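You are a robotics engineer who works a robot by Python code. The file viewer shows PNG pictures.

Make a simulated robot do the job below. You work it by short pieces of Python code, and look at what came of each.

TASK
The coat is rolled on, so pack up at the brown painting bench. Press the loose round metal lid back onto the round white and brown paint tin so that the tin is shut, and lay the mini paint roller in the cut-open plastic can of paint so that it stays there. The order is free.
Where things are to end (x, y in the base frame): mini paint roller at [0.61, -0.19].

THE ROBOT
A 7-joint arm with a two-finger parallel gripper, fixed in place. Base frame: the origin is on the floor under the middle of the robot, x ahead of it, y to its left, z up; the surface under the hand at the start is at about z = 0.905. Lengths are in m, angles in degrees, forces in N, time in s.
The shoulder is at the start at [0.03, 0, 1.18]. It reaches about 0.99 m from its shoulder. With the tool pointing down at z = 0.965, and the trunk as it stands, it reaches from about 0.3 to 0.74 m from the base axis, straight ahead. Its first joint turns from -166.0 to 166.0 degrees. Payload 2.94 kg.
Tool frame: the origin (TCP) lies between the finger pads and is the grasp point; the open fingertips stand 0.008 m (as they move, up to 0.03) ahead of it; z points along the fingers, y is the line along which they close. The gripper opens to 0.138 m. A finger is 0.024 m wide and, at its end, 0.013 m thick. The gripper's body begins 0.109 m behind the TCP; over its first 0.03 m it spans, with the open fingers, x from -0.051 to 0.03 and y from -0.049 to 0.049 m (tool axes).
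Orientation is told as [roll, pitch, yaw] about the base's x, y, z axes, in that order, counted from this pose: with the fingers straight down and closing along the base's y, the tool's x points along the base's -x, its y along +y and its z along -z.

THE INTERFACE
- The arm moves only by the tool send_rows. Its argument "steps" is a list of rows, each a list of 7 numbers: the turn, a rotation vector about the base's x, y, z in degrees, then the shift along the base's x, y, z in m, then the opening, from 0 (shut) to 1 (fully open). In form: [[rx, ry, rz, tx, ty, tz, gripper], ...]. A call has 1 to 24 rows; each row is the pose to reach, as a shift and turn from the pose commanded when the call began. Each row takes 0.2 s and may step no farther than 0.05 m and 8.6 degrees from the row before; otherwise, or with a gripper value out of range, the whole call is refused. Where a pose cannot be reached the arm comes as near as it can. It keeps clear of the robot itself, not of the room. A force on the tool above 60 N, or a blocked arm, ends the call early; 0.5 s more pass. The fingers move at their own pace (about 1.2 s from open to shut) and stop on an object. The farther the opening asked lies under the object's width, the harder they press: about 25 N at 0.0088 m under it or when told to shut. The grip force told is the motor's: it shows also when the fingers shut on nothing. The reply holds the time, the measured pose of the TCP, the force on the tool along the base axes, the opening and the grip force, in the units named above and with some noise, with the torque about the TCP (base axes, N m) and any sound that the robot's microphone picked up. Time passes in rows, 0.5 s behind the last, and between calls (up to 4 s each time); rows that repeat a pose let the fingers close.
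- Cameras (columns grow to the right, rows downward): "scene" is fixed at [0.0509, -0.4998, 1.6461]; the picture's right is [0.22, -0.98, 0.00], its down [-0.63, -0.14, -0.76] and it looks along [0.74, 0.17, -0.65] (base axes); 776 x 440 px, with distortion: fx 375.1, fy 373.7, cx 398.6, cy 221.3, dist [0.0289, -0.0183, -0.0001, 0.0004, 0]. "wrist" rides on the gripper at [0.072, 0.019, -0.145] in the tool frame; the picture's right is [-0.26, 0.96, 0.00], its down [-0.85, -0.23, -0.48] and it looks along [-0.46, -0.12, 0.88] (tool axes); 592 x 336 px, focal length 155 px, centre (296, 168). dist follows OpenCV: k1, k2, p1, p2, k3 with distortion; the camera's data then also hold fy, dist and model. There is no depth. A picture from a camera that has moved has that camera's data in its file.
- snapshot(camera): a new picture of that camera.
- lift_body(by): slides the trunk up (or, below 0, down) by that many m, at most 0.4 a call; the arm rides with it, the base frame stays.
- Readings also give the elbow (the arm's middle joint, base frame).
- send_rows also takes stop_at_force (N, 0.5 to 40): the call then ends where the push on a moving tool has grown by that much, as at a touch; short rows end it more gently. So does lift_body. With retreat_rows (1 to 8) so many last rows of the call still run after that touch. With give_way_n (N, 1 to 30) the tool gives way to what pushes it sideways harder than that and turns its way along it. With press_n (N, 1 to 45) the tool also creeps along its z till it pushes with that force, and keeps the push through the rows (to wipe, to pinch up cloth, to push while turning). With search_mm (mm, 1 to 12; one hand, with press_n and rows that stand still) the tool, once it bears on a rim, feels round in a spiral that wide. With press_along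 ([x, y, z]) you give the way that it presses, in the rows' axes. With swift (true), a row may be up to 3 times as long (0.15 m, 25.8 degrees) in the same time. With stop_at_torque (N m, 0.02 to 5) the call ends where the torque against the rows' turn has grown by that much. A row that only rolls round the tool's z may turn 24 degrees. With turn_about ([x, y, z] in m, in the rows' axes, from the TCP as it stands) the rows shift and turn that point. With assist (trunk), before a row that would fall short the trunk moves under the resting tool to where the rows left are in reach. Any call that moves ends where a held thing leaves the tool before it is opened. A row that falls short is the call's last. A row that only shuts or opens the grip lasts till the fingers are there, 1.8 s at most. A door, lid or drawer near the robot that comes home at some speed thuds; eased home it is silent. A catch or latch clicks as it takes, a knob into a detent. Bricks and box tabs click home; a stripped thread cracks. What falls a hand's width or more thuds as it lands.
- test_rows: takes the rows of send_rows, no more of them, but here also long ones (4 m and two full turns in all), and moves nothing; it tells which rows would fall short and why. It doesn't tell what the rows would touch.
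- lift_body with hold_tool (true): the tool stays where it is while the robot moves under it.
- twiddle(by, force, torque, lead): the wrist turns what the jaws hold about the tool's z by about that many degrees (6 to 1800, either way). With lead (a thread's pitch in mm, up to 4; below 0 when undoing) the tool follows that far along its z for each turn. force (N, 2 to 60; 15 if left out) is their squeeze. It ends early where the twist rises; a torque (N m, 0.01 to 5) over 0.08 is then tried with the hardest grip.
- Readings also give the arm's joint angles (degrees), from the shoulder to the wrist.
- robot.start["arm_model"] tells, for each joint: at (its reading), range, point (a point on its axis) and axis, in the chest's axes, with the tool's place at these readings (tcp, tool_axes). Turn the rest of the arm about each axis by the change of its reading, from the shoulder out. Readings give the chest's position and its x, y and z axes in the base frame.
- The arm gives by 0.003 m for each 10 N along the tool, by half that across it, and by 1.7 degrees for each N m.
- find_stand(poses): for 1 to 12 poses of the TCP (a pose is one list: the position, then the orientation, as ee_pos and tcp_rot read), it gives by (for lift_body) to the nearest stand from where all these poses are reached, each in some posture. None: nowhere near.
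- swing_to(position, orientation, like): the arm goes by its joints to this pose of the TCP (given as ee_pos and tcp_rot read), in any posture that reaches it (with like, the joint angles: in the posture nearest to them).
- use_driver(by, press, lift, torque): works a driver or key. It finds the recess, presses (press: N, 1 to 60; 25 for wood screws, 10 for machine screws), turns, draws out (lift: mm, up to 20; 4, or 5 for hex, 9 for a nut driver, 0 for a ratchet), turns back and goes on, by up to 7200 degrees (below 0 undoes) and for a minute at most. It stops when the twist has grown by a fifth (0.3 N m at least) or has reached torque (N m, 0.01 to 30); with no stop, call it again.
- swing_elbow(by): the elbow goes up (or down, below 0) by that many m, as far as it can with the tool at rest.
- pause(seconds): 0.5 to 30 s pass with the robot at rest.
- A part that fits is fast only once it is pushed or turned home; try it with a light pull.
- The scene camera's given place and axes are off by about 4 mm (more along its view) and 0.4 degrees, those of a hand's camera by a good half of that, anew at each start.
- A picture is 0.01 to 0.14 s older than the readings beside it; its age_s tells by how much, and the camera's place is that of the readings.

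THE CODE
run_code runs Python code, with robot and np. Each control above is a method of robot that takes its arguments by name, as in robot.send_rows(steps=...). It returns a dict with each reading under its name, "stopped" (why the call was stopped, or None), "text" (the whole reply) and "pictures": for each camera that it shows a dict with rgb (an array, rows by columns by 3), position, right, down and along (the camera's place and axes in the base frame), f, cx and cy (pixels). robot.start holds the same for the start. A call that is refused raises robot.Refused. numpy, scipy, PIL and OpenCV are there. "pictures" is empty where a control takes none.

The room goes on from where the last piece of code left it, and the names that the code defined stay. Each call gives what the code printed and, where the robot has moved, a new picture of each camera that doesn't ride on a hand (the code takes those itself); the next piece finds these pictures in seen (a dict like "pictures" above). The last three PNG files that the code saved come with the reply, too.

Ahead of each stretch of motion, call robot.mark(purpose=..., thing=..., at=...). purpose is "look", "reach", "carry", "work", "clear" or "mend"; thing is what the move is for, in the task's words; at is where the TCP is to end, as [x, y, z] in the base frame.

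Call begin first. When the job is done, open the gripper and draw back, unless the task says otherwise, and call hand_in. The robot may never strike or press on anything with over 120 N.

Request:
begin()

```text
The code runs in /workdir/runs/start0.
time_s: 0.0
ee_pos: [0.4586, -0.2252, 1.2269]
tcp_rot: [0.0, 0.0, 0.0]
force: [-0.3, 0.2, 0.6]
moment: [-0.02, 0.0, 0.0]
grip_width: 0.1381
gripper_force: 0.0
joint angles: [18.5, 16.4, -11.8, 82.4, 3.3, 81.5, -30.3]
elbow: [0.1543, -0.0506, 1.5156]
trunk travel left (down, up): [-0.4, 0.054]
chest position: [-0.0001, -0.0003, 1.1784]
chest axes: [[1.0, -0.0002, 0.0], [0.0002, 1.0, 0.0], [0.0, 0.0, 1.0]]
at 0 s; pictures: scene
```

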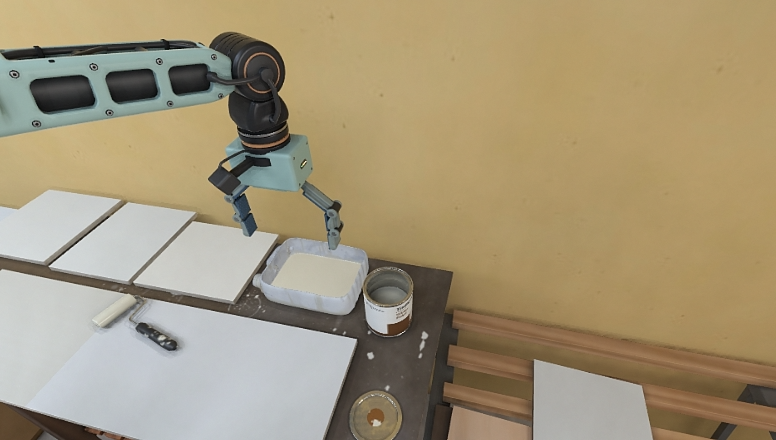

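```python
import cv2, json
from PIL import Image
print(robot.start.keys())
print(robot.start['arm_model'])
s=robot.snapshot(camera="scene"); w=robot.snapshot(camera="wrist")
S0=s['pictures']['scene']; W0=w['pictures']['wrist']
for P in (S0,W0):
    print({k:v for k,v in P.items() if k!='rgb'})
def crop(P,x0,y0,x1,y1,sc,name,grid=None):
    im=Image.fromarray(P['rgb']).crop((x0,y0,x1,y1)).resize(((x1-x0)*sc,(y1-y0)*sc),Image.BICUBIC)
    im.save(name)
crop(S0,230,220,470,440,5,'a.png')
crop(S0,60,270,220,380,7,'b.png')
crop(W0,0,0,592,336,2,'c.png')
```

```text
dict_keys(['stopped', 'text', 'time_s', 'ee_pos', 'tcp_rot', 'force', 'moment', 'grip_width', 'gripper_force', 'joint angles', 'elbow', 'trunk travel left (down, up)', 'chest position', 'chest axes', 'pictures', 'arm_model'])
{'at': [18.53, 16.41, -11.77, 82.38, 3.33, 81.55, -30.31], 'range': [[-164.0, 164.0], [-84.0, 118.0], [-147.0, 147.0], [2.0, 147.0], [-164.0, 164.0], [-115.0, 115.0], [-172.0, 172.0]], 'point': [[0.03, 0.0, -0.14], [0.03, 0.0, 0.0], [0.0589, -0.0097, 0.1036], [0.1547, -0.0491, 0.3359], [0.2556, -0.1059, 0.3532], [0.4589, -0.2247, 0.3182], [0.4589, -0.2247, 0.2482]], 'axis': [[0.0, 0.0, -1.0], [0.3178, 0.9482, 0.0], [0.2679, -0.0898, 0.9593], [0.4965, 0.8661, -0.0576], [0.8539, -0.4993, -0.147], [0.5048, 0.8633, -0.0001], [-0.0001, -0.0001, -1.0]], 'slides': [False, False, False, False, False, False, False], 'tcp': [0.4588, -0.2247, 0.0462], 'tool_axes': [[-1.0, 0.0001, 0.0001], [0.0001, 1.0, -0.0001], [-0.0001, -0.0001, -1.0]]}
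{'position': array([ 0.0509, -0.4998,  1.6461]), 'right': array([ 0.2167, -0.9762,  0.    ]), 'down': array([-0.6333, -0.1406, -0.761 ]), 'along': array([ 0.743 ,  0.165 , -0.6487]), 'f': 375.1, 'cx': 398.6, 'cy': 221.3, 'fy': 373.7, 'dist': array([ 0.0289, -0.0183, -0.0001,  0.0004,  0.    ]), 'model': 'radial', 'age_s': 0.028}
{'position': array([ 0.3868, -0.2059,  1.3715]), 'right': array([ 2.618e-01,  9.651e-01, -5.000e-04]), 'down': array([ 0.8486, -0.2299,  0.4765]), 'along': array([ 0.4597, -0.1251, -0.8792]), 'f': 155.4, 'cx': 296.0, 'cy': 168.0, 'age_s': 0.035}
at 0 s; pictures: a.png, b.png, c.png
```

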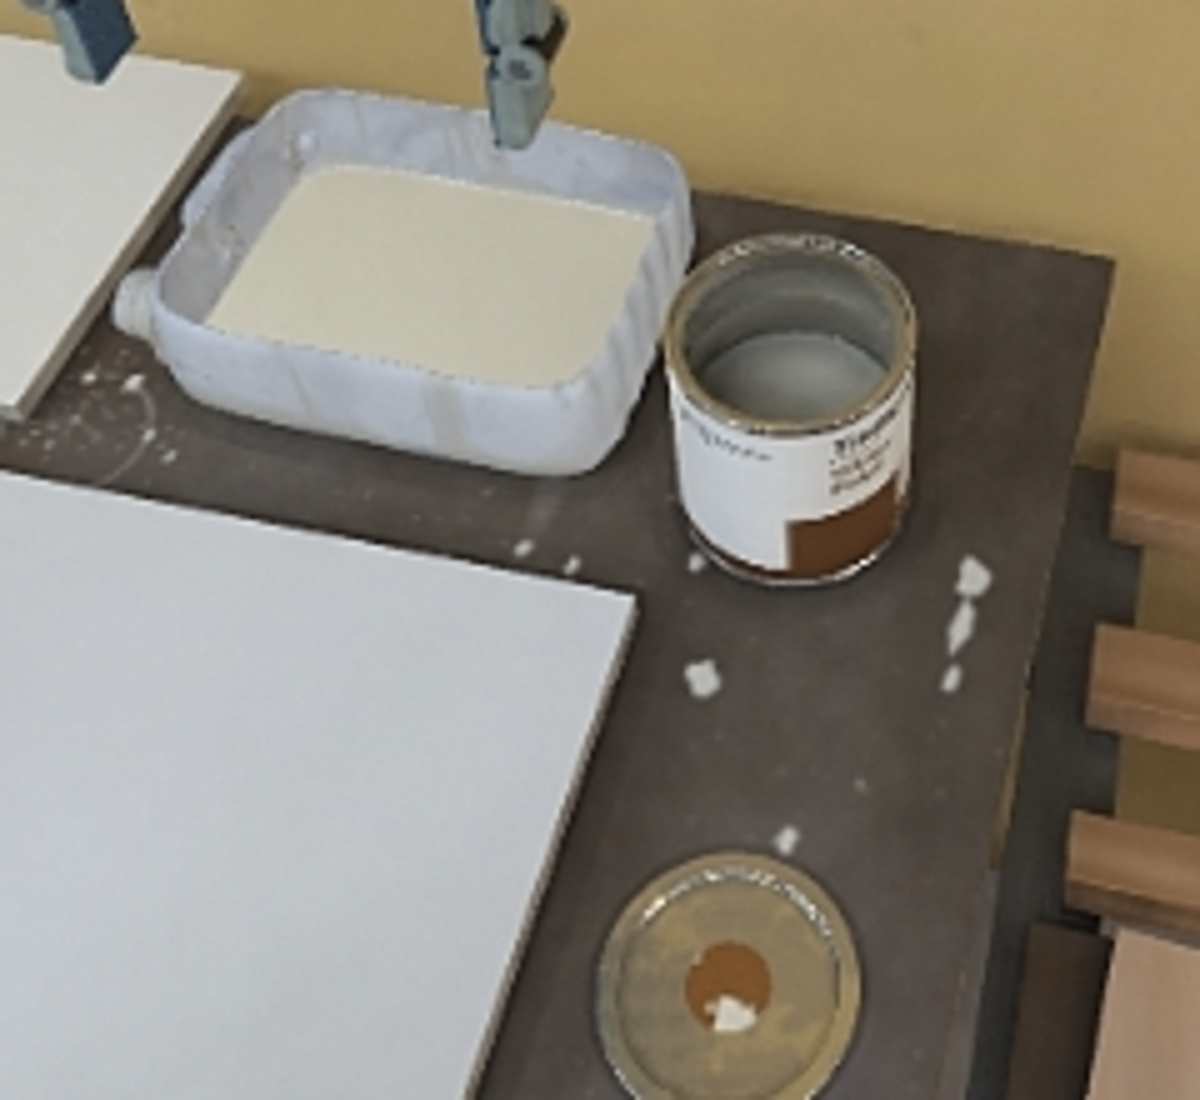

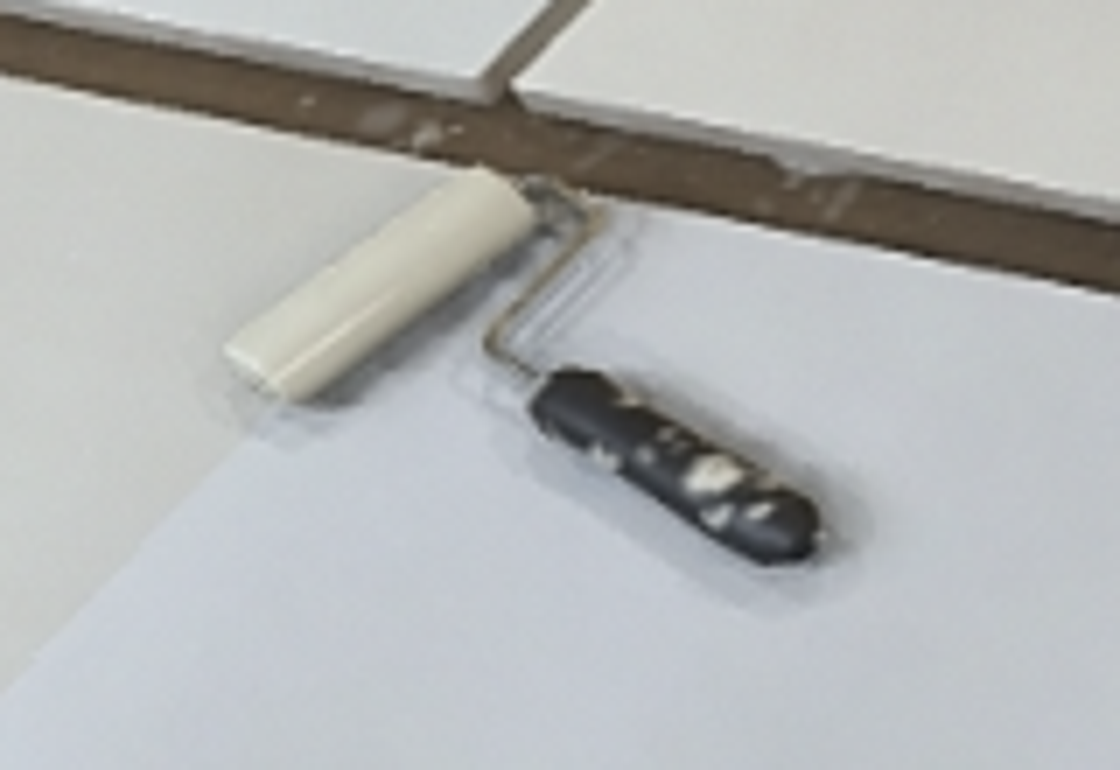

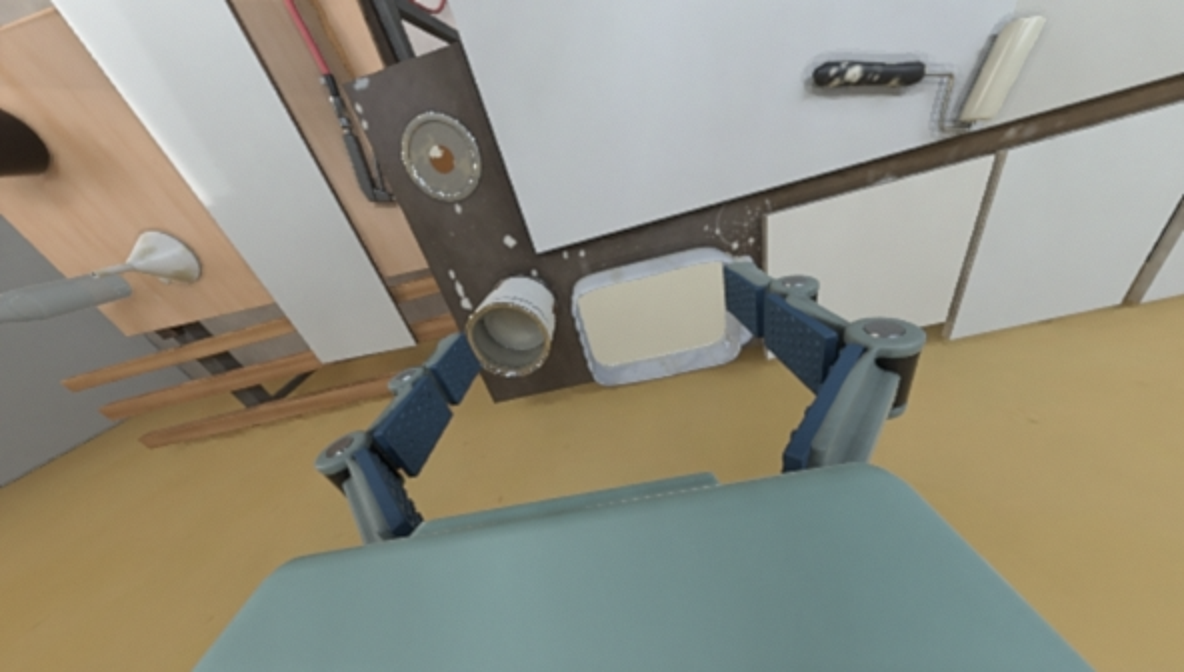

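```python
from scipy.spatial.transform import Rotation as R
from scipy.optimize import least_squares
def ray(P,u,v):
    K=np.array([[P['f'],0,P['cx']],[0,P.get('fy',P['f']),P['cy']],[0,0,1.]])
    d=P.get('dist',np.zeros(5))
    n=cv2.undistortPoints(np.array([[[u,v]]],float),K,np.array(d,float))[0,0]
    r=n[0]*np.array(P['right'])+n[1]*np.array(P['down'])+np.array(P['along'])
    return np.array(P['position']),r/np.linalg.norm(r)
def onz(P,u,v,z):
    o,r=ray(P,u,v); return o+r*(z-o[2])/r[2]
def proj(P,X):
    X=np.atleast_2d(X)-P['position']
    c=np.stack([X@P['right'],X@P['down'],X@P['along']],1)
    x=c[:,0]/c[:,2];y=c[:,1]/c[:,2]
    d=P.get('dist',np.zeros(5)); r2=x*x+y*y
    k=1+d[0]*r2+d[1]*r2**2+d[4]*r2**3
    xd=x*k+2*d[2]*x*y+d[3]*(r2+2*x*x); yd=y*k+d[2]*(r2+2*y*y)+2*d[3]*x*y
    return np.stack([P['f']*xd+P['cx'],P.get('fy',P['f'])*yd+P['cy']],1)
def tri(*obs):
    A=np.zeros((3,3));b=np.zeros(3);rs=[]
    for P,u,v in obs:
        o,r=ray(P,u,v);M=np.eye(3)-np.outer(r,r);A+=M;b+=M@o;rs.append((o,M))
    X=np.linalg.solve(A,b)
    return X.round(4),[round(float(np.linalg.norm(M@(X-o))),4) for o,M in rs]
def A(x,y): return (S0,230+(x+.5)/5-.5,220+(y+.5)/5-.5)
def B(x,y): return (S0,60+(x+.5)/7-.5,270+(y+.5)/7-.5)
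def C(x,y): return (W0,(x+.5)/2-.5,(y+.5)/2-.5)
print('board corner',tri(A(636,596),C(537,253)))
print('bench corner',tri(A(1115,260),C(496,402)))
print('spot',tri(A(703,678),C(510,241)))
print('spot2',tri(A(787,838),C(458,209)))
print('lid c',tri(A(728,985),C(442,159)))
print('lid spot',tri(A(733,1015),C(436,152)))
print('tin c',tri(A(792,335),C(509,339)))
print('handle end',tri(B(815,540),C(813,76)))
print('handle spot',tri(B(714,472),C(853,72)))
print('handle front',tri(B(545,385),C(924,72)))
print('bend',tri(B(492,345),C(951,74)))
print('bend2',tri(B(598,215),C(944,128)))
print('roller end far',tri(B(507,195),C(977,121)))
print('roller end near',tri(B(255,378),C(1030,18)))
crop(W0,180,40,400,210,5,'a.png')
crop(W0,390,0,540,80,8,'b.png')
```

```text
board corner (array([ 0.4708, -0.3121,  0.9257]), [0.0027, 0.0027])
bench corner (array([ 0.7269, -0.4932,  0.9032]), [0.0042, 0.0042])
spot (array([ 0.4474, -0.3475,  0.9114]), [0.0033, 0.0033])
spot2 (array([ 0.3881, -0.3992,  0.9133]), [0.0028, 0.0028])
lid c (array([ 0.3289, -0.3909,  0.9154]), [0.0031, 0.0031])
lid spot (array([ 0.3197, -0.3952,  0.9139]), [0.0032, 0.0032])
tin c (array([ 0.55  , -0.3639,  1.0184]), [0.0034, 0.0034])
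handle end (array([0.3657, 0.0424, 0.9443]), [0.0027, 0.0027])
handle spot (array([0.3734, 0.0753, 0.9572]), [0.002, 0.002])
handle front (array([0.3925, 0.1523, 0.9501]), [0.0019, 0.0019])
bend (array([0.4017, 0.1794, 0.9502]), [0.0023, 0.0023])
bend2 (array([0.4522, 0.1839, 0.9503]), [0.0027, 0.0027])
roller end far (array([0.4551, 0.222 , 0.9467]), [0.0023, 0.0023])
roller end near (array([0.3742, 0.2376, 0.9546]), [0.0028, 0.0028])
at 0 s; pictures: a.png, b.png
```

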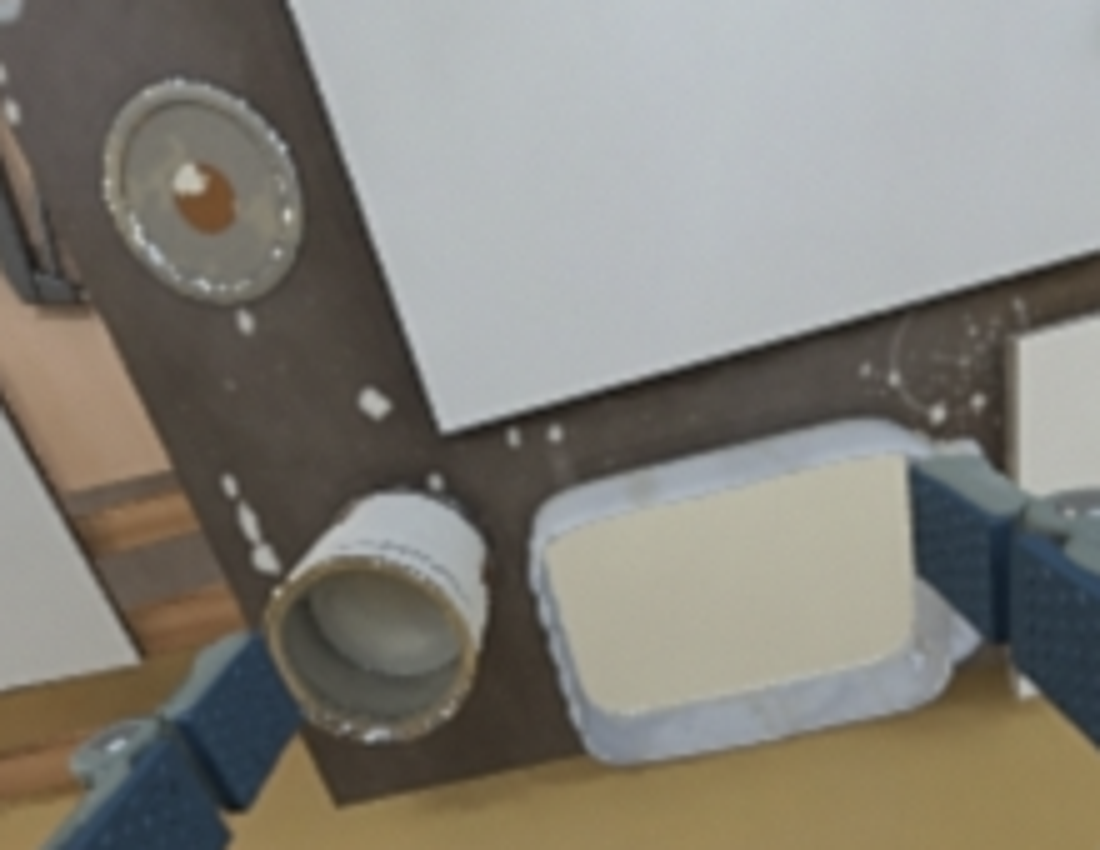

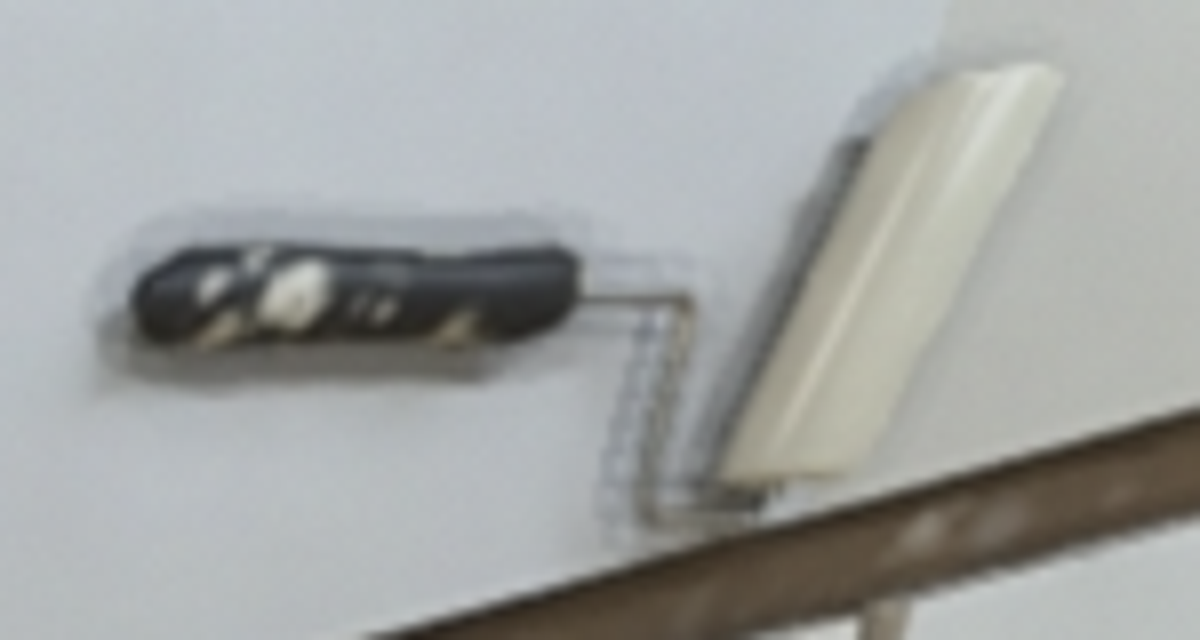

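```python
def snap(cam,n=6):
    ps=[robot.snapshot(camera=cam)['pictures'][cam] for _ in range(n)]
    P=dict(ps[-1]); P['rgb']=np.mean([p['rgb'].astype(float) for p in ps],0).round().astype(np.uint8)
    P['pos_all']=np.array([p['position'] for p in ps])
    for k in ('position','right','down','along'): P[k]=np.mean([p[k] for p in ps],0)
    return P
S0=snap('scene');W0=snap('wrist')
print(W0['pos_all'].std(0))
def topview(P,z,x0,x1,y0,y1,res=0.0005,name=None,grid=0.02):
    # image: up=+x, left=+y
    xs=np.arange(x1,x0,-res);ys=np.arange(y1,y0,-res)
    X,Y=np.meshgrid(xs,ys,indexing='ij')
    uv=proj(P,np.stack([X.ravel(),Y.ravel(),np.full(X.size,z)],1)).reshape(*X.shape,2).astype(np.float32)
    im=cv2.remap(P['rgb'],uv[...,0],uv[...,1],cv2.INTER_CUBIC)
    im=np.ascontiguousarray(im)
    if grid:
        ov=im.copy()
        for x in np.arange(np.ceil(x0/grid)*grid,x1,grid):
            r=int(round((x1-x)/res));cv2.line(ov,(0,r),(im.shape[1],r),(255,0,0),1)
        for y in np.arange(np.ceil(y0/grid)*grid,y1,grid):
            c=int(round((y1-y)/res));cv2.line(ov,(c,0),(c,im.shape[0]),(255,0,0),1)
        im=cv2.addWeighted(im,.75,ov,.25,0)
        for x in np.arange(np.ceil(x0/grid)*grid,x1,grid):
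            r=int(round((x1-x)/res));cv2.putText(im,'%.2f'%x,(0,r),0,.35,(0,0,255),1)
        for y in np.arange(np.ceil(y0/grid)*grid,y1,grid):
            c=int(round((y1-y)/res));cv2.putText(im,'%.2f'%y,(c-15,10),0,.33,(0,0,255),1)
    if name: Image.fromarray(im).save(name)
    return im
a=topview(S0,0.97,0.48,0.74,-0.34,-0.02,0.0005);b=topview(W0,0.97,0.48,0.74,-0.34,-0.02,0.0005)
Image.fromarray(np.hstack([a,b])).save('a.png')
crop(S0,340,380,415,440,14,'b.png')
crop(S0,350,255,425,345,11,'c.png')
```

```text
[0. 0. 0.]
at 0 s; pictures: a.png, b.png, c.png
```

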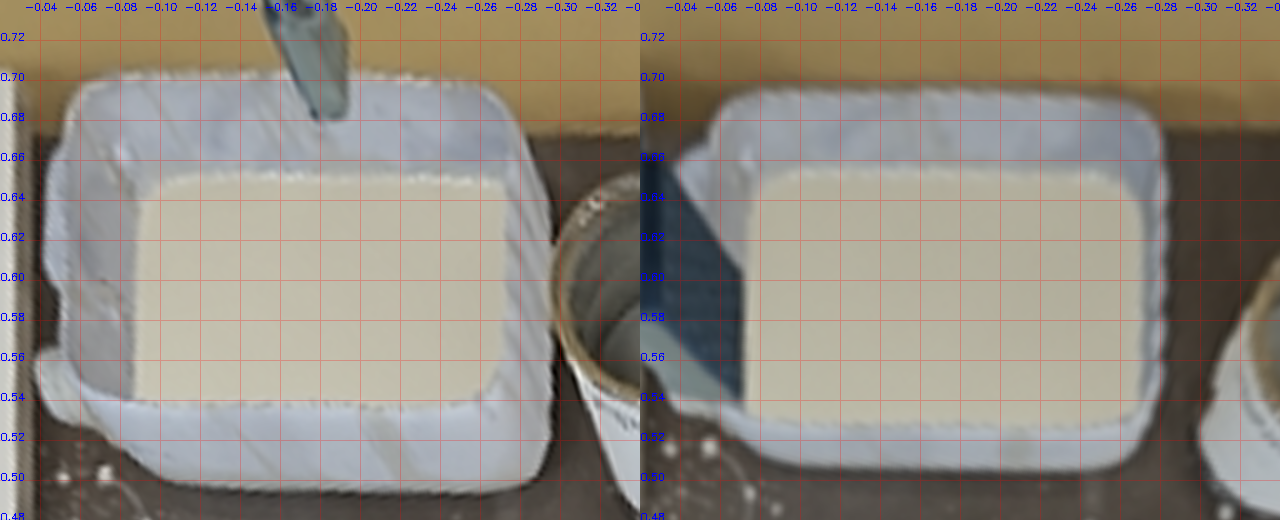

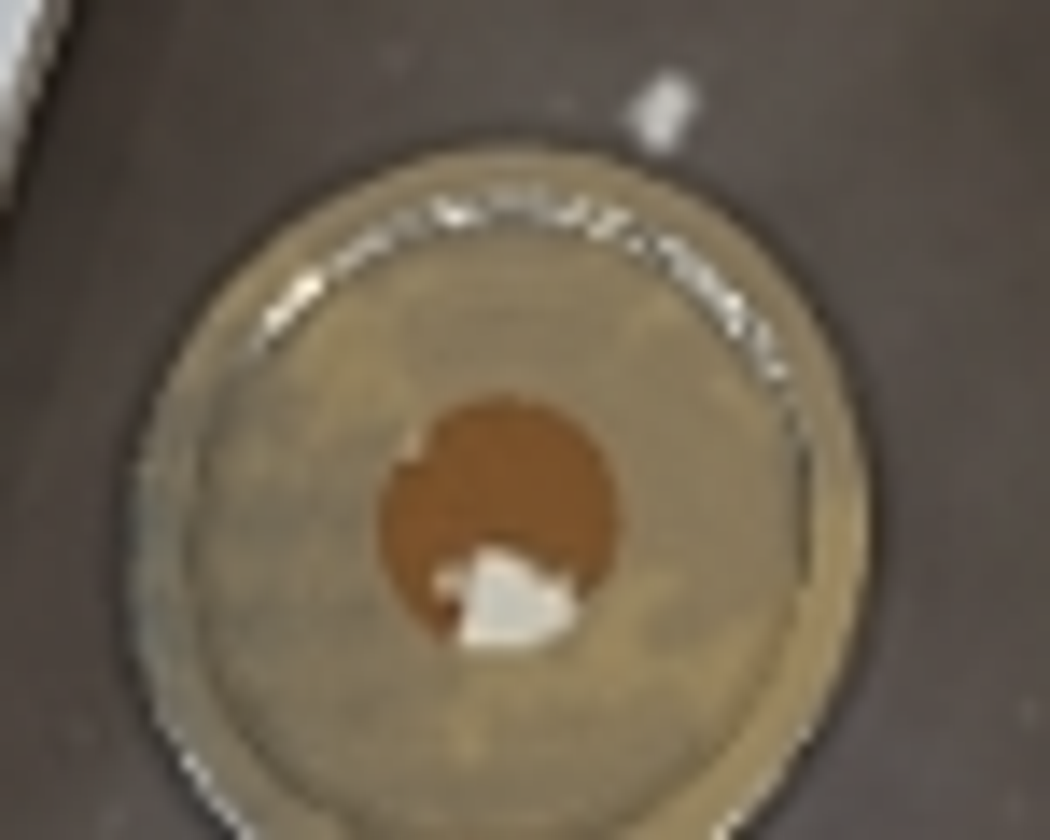

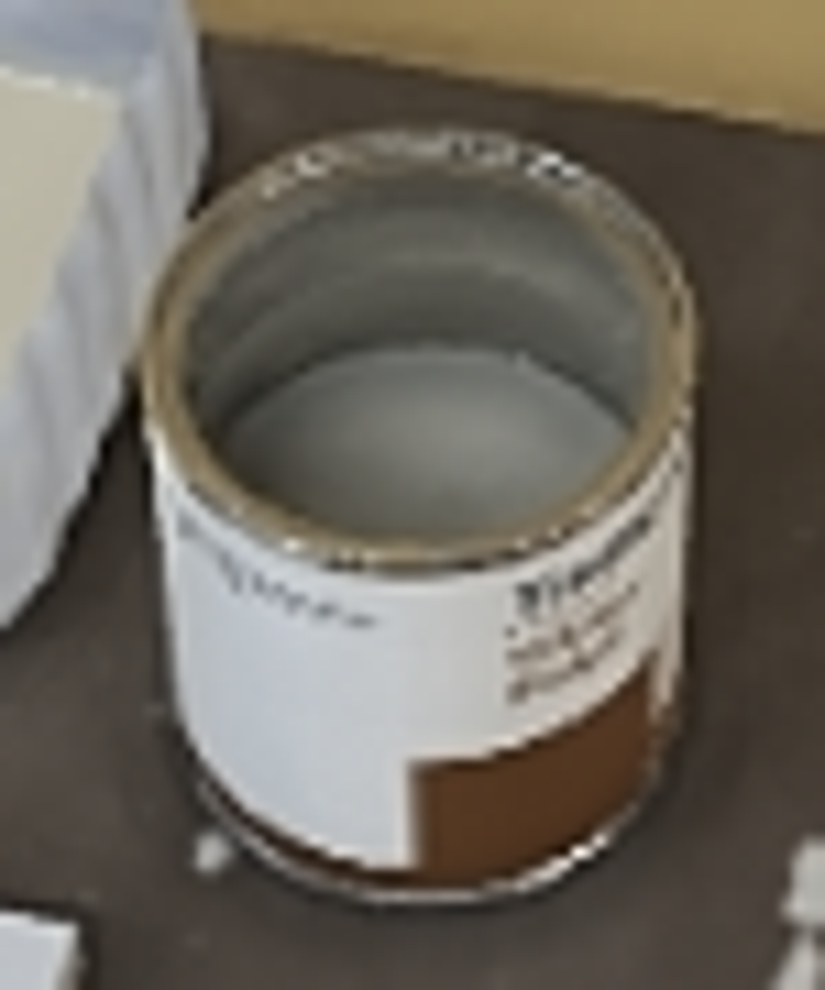

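```python
from scipy.ndimage import map_coordinates, gaussian_filter1d
def samp(P,X):
    uv=proj(P,X.reshape(-1,3))
    out=np.stack([map_coordinates(P['rgb'][...,c].astype(float),[uv[:,1],uv[:,0]],order=1,cval=np.nan) for c in range(3)],1)
    return out.reshape(*X.shape[:-1],3)
def polar(P,c,z,r0=0.0,r1=0.07,dr=0.0002,na=360):
    a=np.radians(np.arange(na)*360/na);r=np.arange(r0,r1,dr)
    X=np.stack([c[0]+np.outer(r,np.cos(a)),c[1]+np.outer(r,np.sin(a)),np.full((len(r),na),z)],-1)
    return samp(P,X),r,a
def circ(ax,c,r,z,P,col=(255,0,0)):
    pass
def overlay(P,box,sc,curves,name=None):
    x0,y0,x1,y1=box
    im=np.array(Image.fromarray(P['rgb']).crop(box).resize(((x1-x0)*sc,(y1-y0)*sc),Image.BICUBIC))
    for X,col in curves:
        uv=proj(P,X)
        for u,v in uv:
            cv2.circle(im,(int(round((u-x0+.5)*sc-.5)),int(round((v-y0+.5)*sc-.5))),1,col,-1)
    if name: Image.fromarray(im).save(name)
    return im
def ring(c,r,z,n=72):
    a=np.linspace(0,2*np.pi,n,endpoint=False)
    return np.stack([c[0]+r*np.cos(a),c[1]+r*np.sin(a),np.full(n,z)],1)
a=topview(S0,0.913,0.25,0.41,-0.47,-0.29,0.0003,grid=0.01);b=topview(W0,0.913,0.25,0.41,-0.47,-0.29,0.0003,grid=0.01)
Image.fromarray(np.hstack([a,b])).save('a.png')
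a=topview(S0,1.018,0.47,0.63,-0.45,-0.27,0.0003,grid=0.01);b=topview(W0,1.018,0.47,0.63,-0.45,-0.27,0.0003,grid=0.01)
Image.fromarray(np.hstack([a,b])).save('b.png')
a=topview(S0,0.94,0.32,0.50,0.0,0.28,0.00045,grid=0.02);b=topview(W0,0.94,0.32,0.50,0.0,0.28,0.00045,grid=0.02)
Image.fromarray(np.hstack([a,b])).save('c.png')
```

```text
at 0 s; pictures: a.png, b.png, c.png
```

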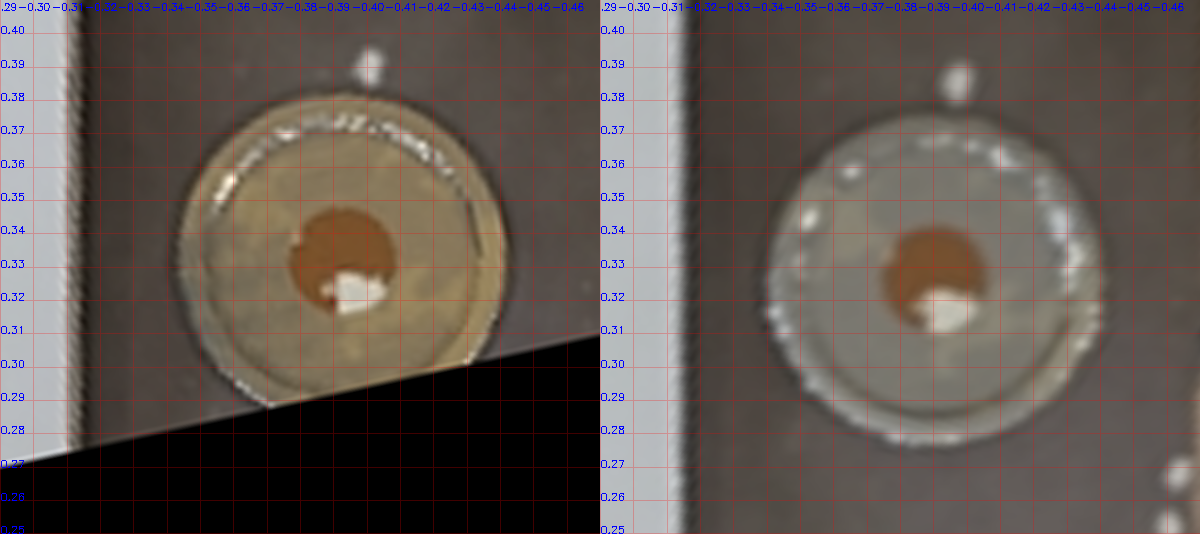

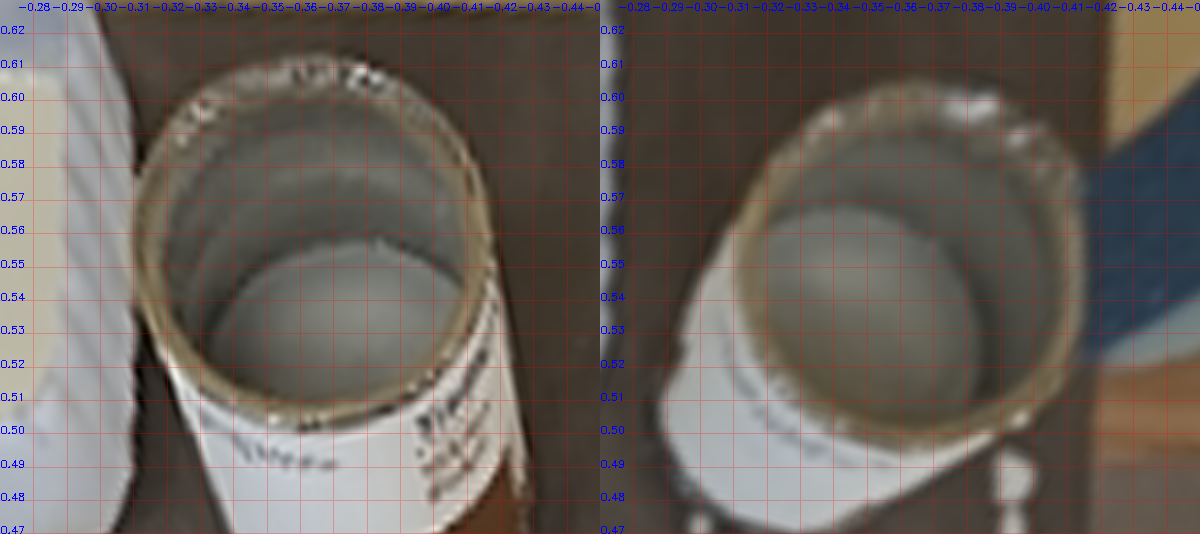

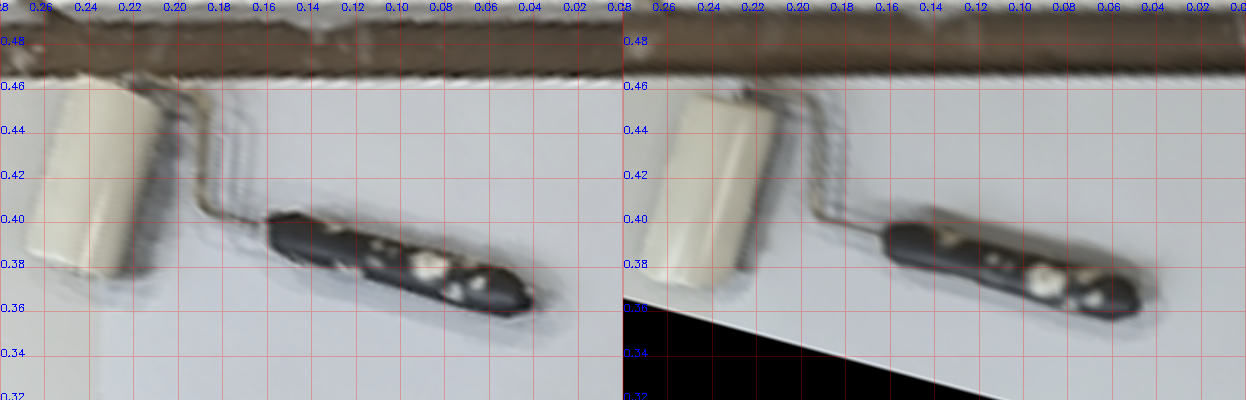

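```python
R0=np.diag([-1.,1,-1])
def Rrpy(rpy): return R.from_euler('xyz',rpy,degrees=True)
class St: pass
st=St(); st.p=np.array([0.4586,-0.2252,1.2269]); st.R=Rrpy([0,0,0]); st.g=1.0
def show(r):
    print({k:r[k] for k in ('time_s','ee_pos','tcp_rot','force','moment','grip_width','gripper_force','joint angles','stopped') if k in r})
    for l in r['text'].split('\n'):
        if not l.startswith(('time_s','ee_pos','tcp_rot','force:','moment','grip_width','gripper_force','joint angles','elbow','trunk','chest')): print('  >',l)
def rows_from(poses):
    return [[*map(float,(Rr*st.R.inv()).as_rotvec(degrees=True)),*map(float,np.array(p)-st.p),float(g)] for p,Rr,g in poses]
def send(poses,**kw):
    r=robot.send_rows(steps=rows_from(poses),**kw)
    if r['stopped'] or kw.get('press_n') or kw.get('give_way_n'):
        st.p=np.array(r['ee_pos']); st.R=Rrpy(r['tcp_rot'])
    else:
        st.p=np.array(poses[-1][0],float); st.R=poses[-1][1]
    st.g=poses[-1][2]; st.last=r
    show(r); return r
def ease(n):
    t=np.arange(1,n+1)/n
    return 0.35*t+0.65*(3*t**2-2*t**3)
def bez(pts,s):
    pts=[np.array(p,float) for p in pts]
    while len(pts)>1: pts=[a+(b-a)*s for a,b in zip(pts[:-1],pts[1:])]
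    return pts[0]
def path(pts,rpy=None,g=None,n=8,rs=(0,1),gs=(0,1)):
    P=[st.p]+list(pts)
    ss=np.linspace(0,1,400);Q=np.array([bez(P,s) for s in ss]);L=np.r_[0,np.cumsum(np.linalg.norm(np.diff(Q,axis=0),axis=1))]
    R1=st.R if rpy is None else (rpy if isinstance(rpy,R) else Rrpy(rpy)); rv=(R1*st.R.inv()).as_rotvec()
    g1=st.g if g is None else g
    out=[]
    for e in ease(n):
        s=np.interp(e*L[-1],L,ss) if L[-1]>1e-9 else e
        er=np.clip((e-rs[0])/(rs[1]-rs[0]),0,1);eg=np.clip((e-gs[0])/(gs[1]-gs[0]),0,1)
        out.append((bez(P,s),R.from_rotvec(rv*er)*st.R,st.g+(g1-st.g)*eg))
    return out
def tool_frame(r):
    return np.array(r['ee_pos']),Rrpy(r['tcp_rot']).as_matrix()@R0
ps=path([[0.35,-0.37,1.14],[0.327,-0.391,1.01]],[0,0,-30],0.115/0.138,n=10)
print(robot.test_rows(steps=rows_from(ps))['text'])
robot.mark(purpose='reach',thing='round metal lid',at=[0.327,-0.391,0.93])
r1=send(ps)
W1=snap('wrist');S1=snap('scene')
crop(W1,0,0,592,336,2,'a.png')
```

```text
every row is in reach
{'time_s': 3.0, 'ee_pos': [0.3279, -0.3895, 1.0092], 'tcp_rot': [0.1, 0.1, -29.9], 'force': [0.0, 0.3, -0.2], 'moment': [0.02, -0.02, 0.0], 'grip_width': 0.1143, 'gripper_force': 0.1, 'joint angles': [36.7, 29.7, -20.5, 101.8, 13.0, 51.0, -32.9], 'stopped': None}
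  > joints allow a turn about the tool's z of: [240.0, -200.0]
at 3 s; pictures: scene, a.png
```

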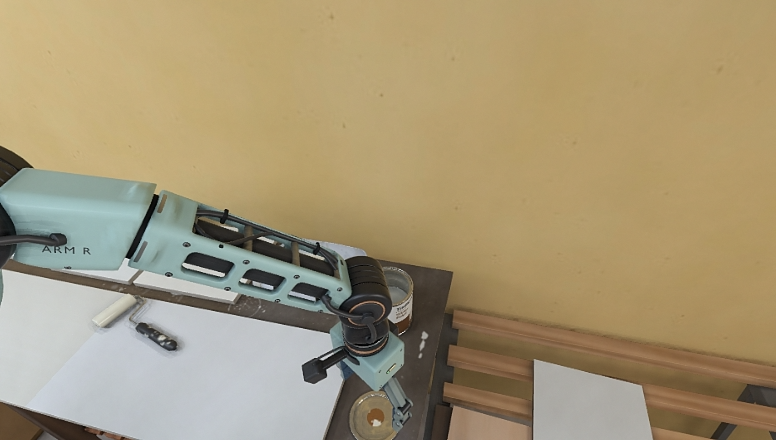

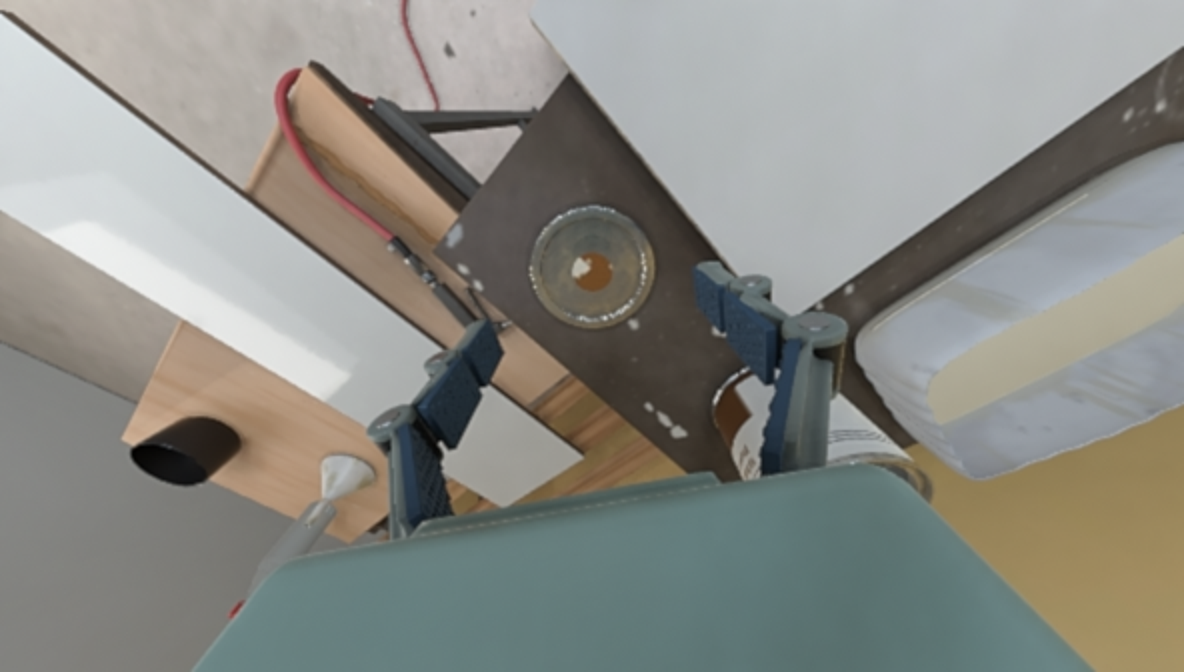

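```python
crop(W1,225,90,385,200,8,'a.png')
crop(W0,215,115,400,215,7,'b.png')
a=topview(W1,0.913,0.25,0.41,-0.47,-0.29,0.0003,grid=0.01)
b=np.array(Image.fromarray(S1['rgb']).crop((335,365,424,440)).resize((89*7,75*7),Image.BICUBIC))
c=np.zeros((a.shape[0],b.shape[1],3),np.uint8);c[:b.shape[0]]=b
Image.fromarray(np.hstack([a,c])).save('c.png')
print({k:v for k,v in W1.items() if k not in('rgb','pos_all')})
```

```text
{'position': array([ 0.2759, -0.3379,  1.1557]), 'right': array([0.7096, 0.7046, 0.0027]), 'down': array([ 0.6191, -0.6254,  0.4751]), 'along': array([ 0.3365, -0.3354, -0.8799]), 'f': 155.4, 'cx': 296.0, 'cy': 168.0, 'age_s': 0.022}
at 3 s; pictures: a.png, b.png, c.png
```

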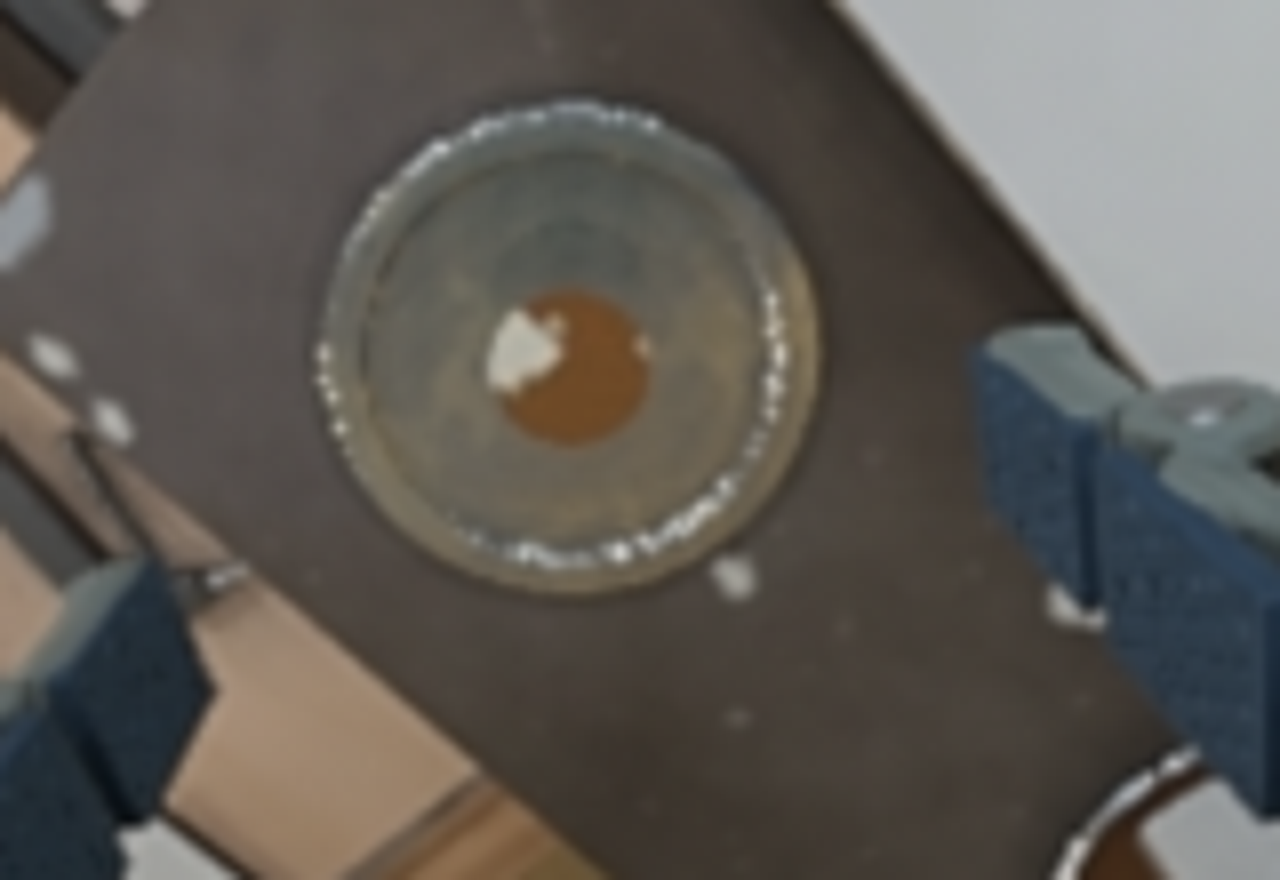

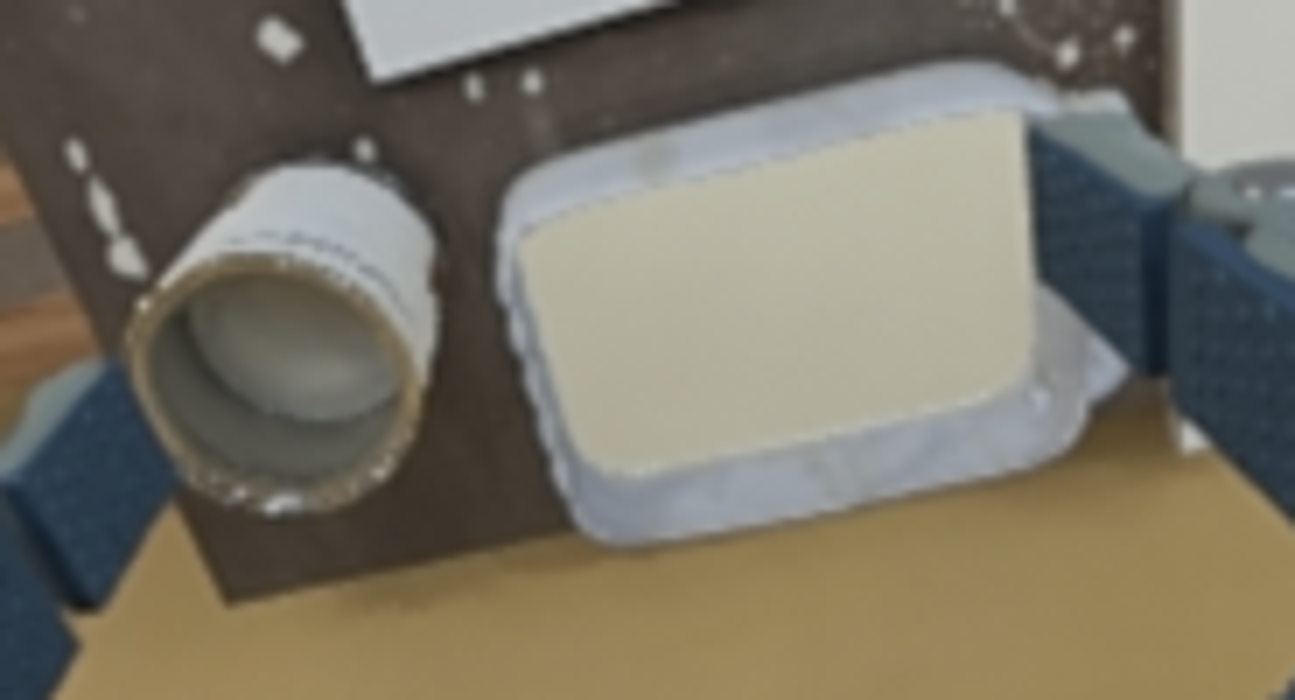

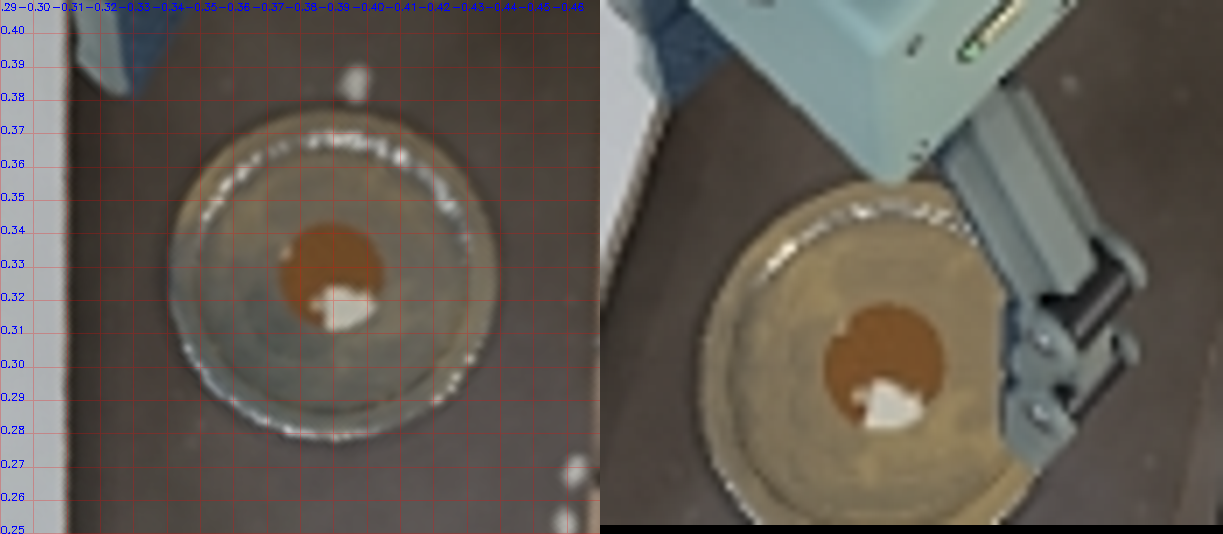

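```python
def cam_in_tool(P,r):
    p,M=tool_frame(r); Q=dict(P)
    Q['position']=M.T@(P['position']-p)
    for k in ('right','down','along'): Q[k]=M.T@P[k]
    return Q
T0=cam_in_tool(W0,robot.start);T1=cam_in_tool(W1,r1)
print(T0['position'],T1['position'],T0['along'],T1['along'])
def px(box,sc): return lambda x,y:(box[0]+(x+.5)/sc-.5,box[1]+(y+.5)/sc-.5)
a1=px((225,90),8);b0=px((215,115),7)
def onplane(P,uv,ax,val):
    o,r=ray(P,*uv);return (o+r*(val-o[ax])/r[ax]).round(4)
for nm,uv,s in (('R near',a1(972,352),1),('R far',a1(990,510),-1),('L near',a1(152,556),1),('L far',a1(215,688),-1),('R up near',a1(1078,428),1),('R up far',a1(1085,603),-1)):
    print(nm,onplane(T1,uv,0,0.012*s),onplane(T1,uv,1,0.0572*(1 if nm[0]=='R' else -1)))
for nm,uv,s in (('R near',b0(1024,118),1),('R far',b0(1036,278),-1),('L near',b0(122,360),1),('L far',b0(180,485),-1),('R up near',b0(1143,205),1),('R up far',b0(1147,372),-1)):
    print(nm,onplane(T0,uv,0,0.012*s),onplane(T0,uv,1,0.069*(1 if nm[0]=='R' else -1)))
print('spot2',tri(C(458,209),(W1,*a1(735,577))))
print('lidc',tri(C(442,159),(W1,*a1(572,367))))
print('lidspot',tri(C(436,152),(W1,*a1(524,349))))
D=lambda x,y:(W1,(x+.5)/2-.5,(y+.5)/2-.5)
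print('blob', tri((W0,*b0(125,257)),D(679,431)), tri((W0,*b0(76,155)),D(648,407)))
print('sp', tri((W0,*b0(532,81)),D(849,290)),tri((W0,*b0(1068,53)),D(1128,115)))
```

```text
[ 0.0718  0.0193 -0.1446] [ 0.07105618  0.01906596 -0.14634315] [-0.4597 -0.1251  0.8792] [-0.46043856 -0.12455017  0.87888168]
R near [0.012  0.0583 0.0162] [0.0137 0.0572 0.0115]
R far [-0.012   0.0584  0.0171] [-0.0095  0.0572  0.0122]
L near [ 0.012  -0.0609  0.0196] [ 0.0147 -0.0572  0.012 ]
L far [-0.012  -0.0614  0.0206] [-0.0077 -0.0572  0.0119]
R up near [ 0.012   0.0609 -0.0158] [ 0.0172  0.0572 -0.0273]
R up far [-0.012   0.0609 -0.013 ] [-0.0046  0.0572 -0.0248]
R near [0.012 0.073 0.016] [0.0165 0.069  0.0039]
R far [-0.012   0.0713  0.0108] [-0.0082  0.069   0.0038]
L near [ 0.012  -0.0718  0.0106] [ 0.0139 -0.069   0.0058]
L far [-0.012  -0.0723  0.0092] [-0.009  -0.069   0.0037]
R up near [ 0.012   0.0731 -0.0222] [ 0.0166  0.069  -0.0315]
R up far [-0.012   0.0737 -0.021 ] [-0.0048  0.069  -0.0316]
spot2 (array([ 0.3859, -0.3973,  0.9118]), [0.0004, 0.0004])
lidc (array([ 0.3267, -0.388 ,  0.9162]), [0.0003, 0.0003])
lidspot (array([ 0.3176, -0.3923,  0.915 ]), [0.0001, 0.0001])
blob (array([ 0.5152, -0.4483,  0.9131]), [0.0015, 0.0015]) (array([ 0.4669, -0.4494,  0.9118]), [0.0003, 0.0003])
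sp (array([ 0.4882, -0.2504,  0.9124]), [0.0005, 0.0005]) (array([ 0.5527, -0.011 ,  0.8557]), [0.0007, 0.0007])
at 3 s; pictures: none, as the robot has not moved
```

```python
rr=robot.snapshot(camera='wrist'); print(rr['text'])
robot.mark(purpose='reach',thing='round metal lid',at=[0.3265,-0.389,0.932])
r=send(path([[0.3263,-0.3893,0.942]],g=0.109/0.138,n=4))
W2=snap('wrist',3); r2=r
crop(W2,215,90,385,200,7,'a.png')
a=topview(W2,0.917,0.25,0.41,-0.47,-0.29,0.0003,grid=0.01,name='b.png')
```

```text
taken
{'time_s': 4.1, 'ee_pos': [0.3263, -0.3878, 0.939], 'tcp_rot': [-0.2, -0.1, -30.1], 'force': [-0.3, 0.9, 0.5], 'moment': [-0.03, -0.01, 0.01], 'grip_width': 0.1082, 'gripper_force': 0.1, 'joint angles': [38.5, 36.3, -18.1, 104.4, 15.7, 41.8, -35.0], 'stopped': None}
  > joints allow a turn about the tool's z of: [240.0, -200.0]
at 4 s; pictures: scene, a.png, b.png
```

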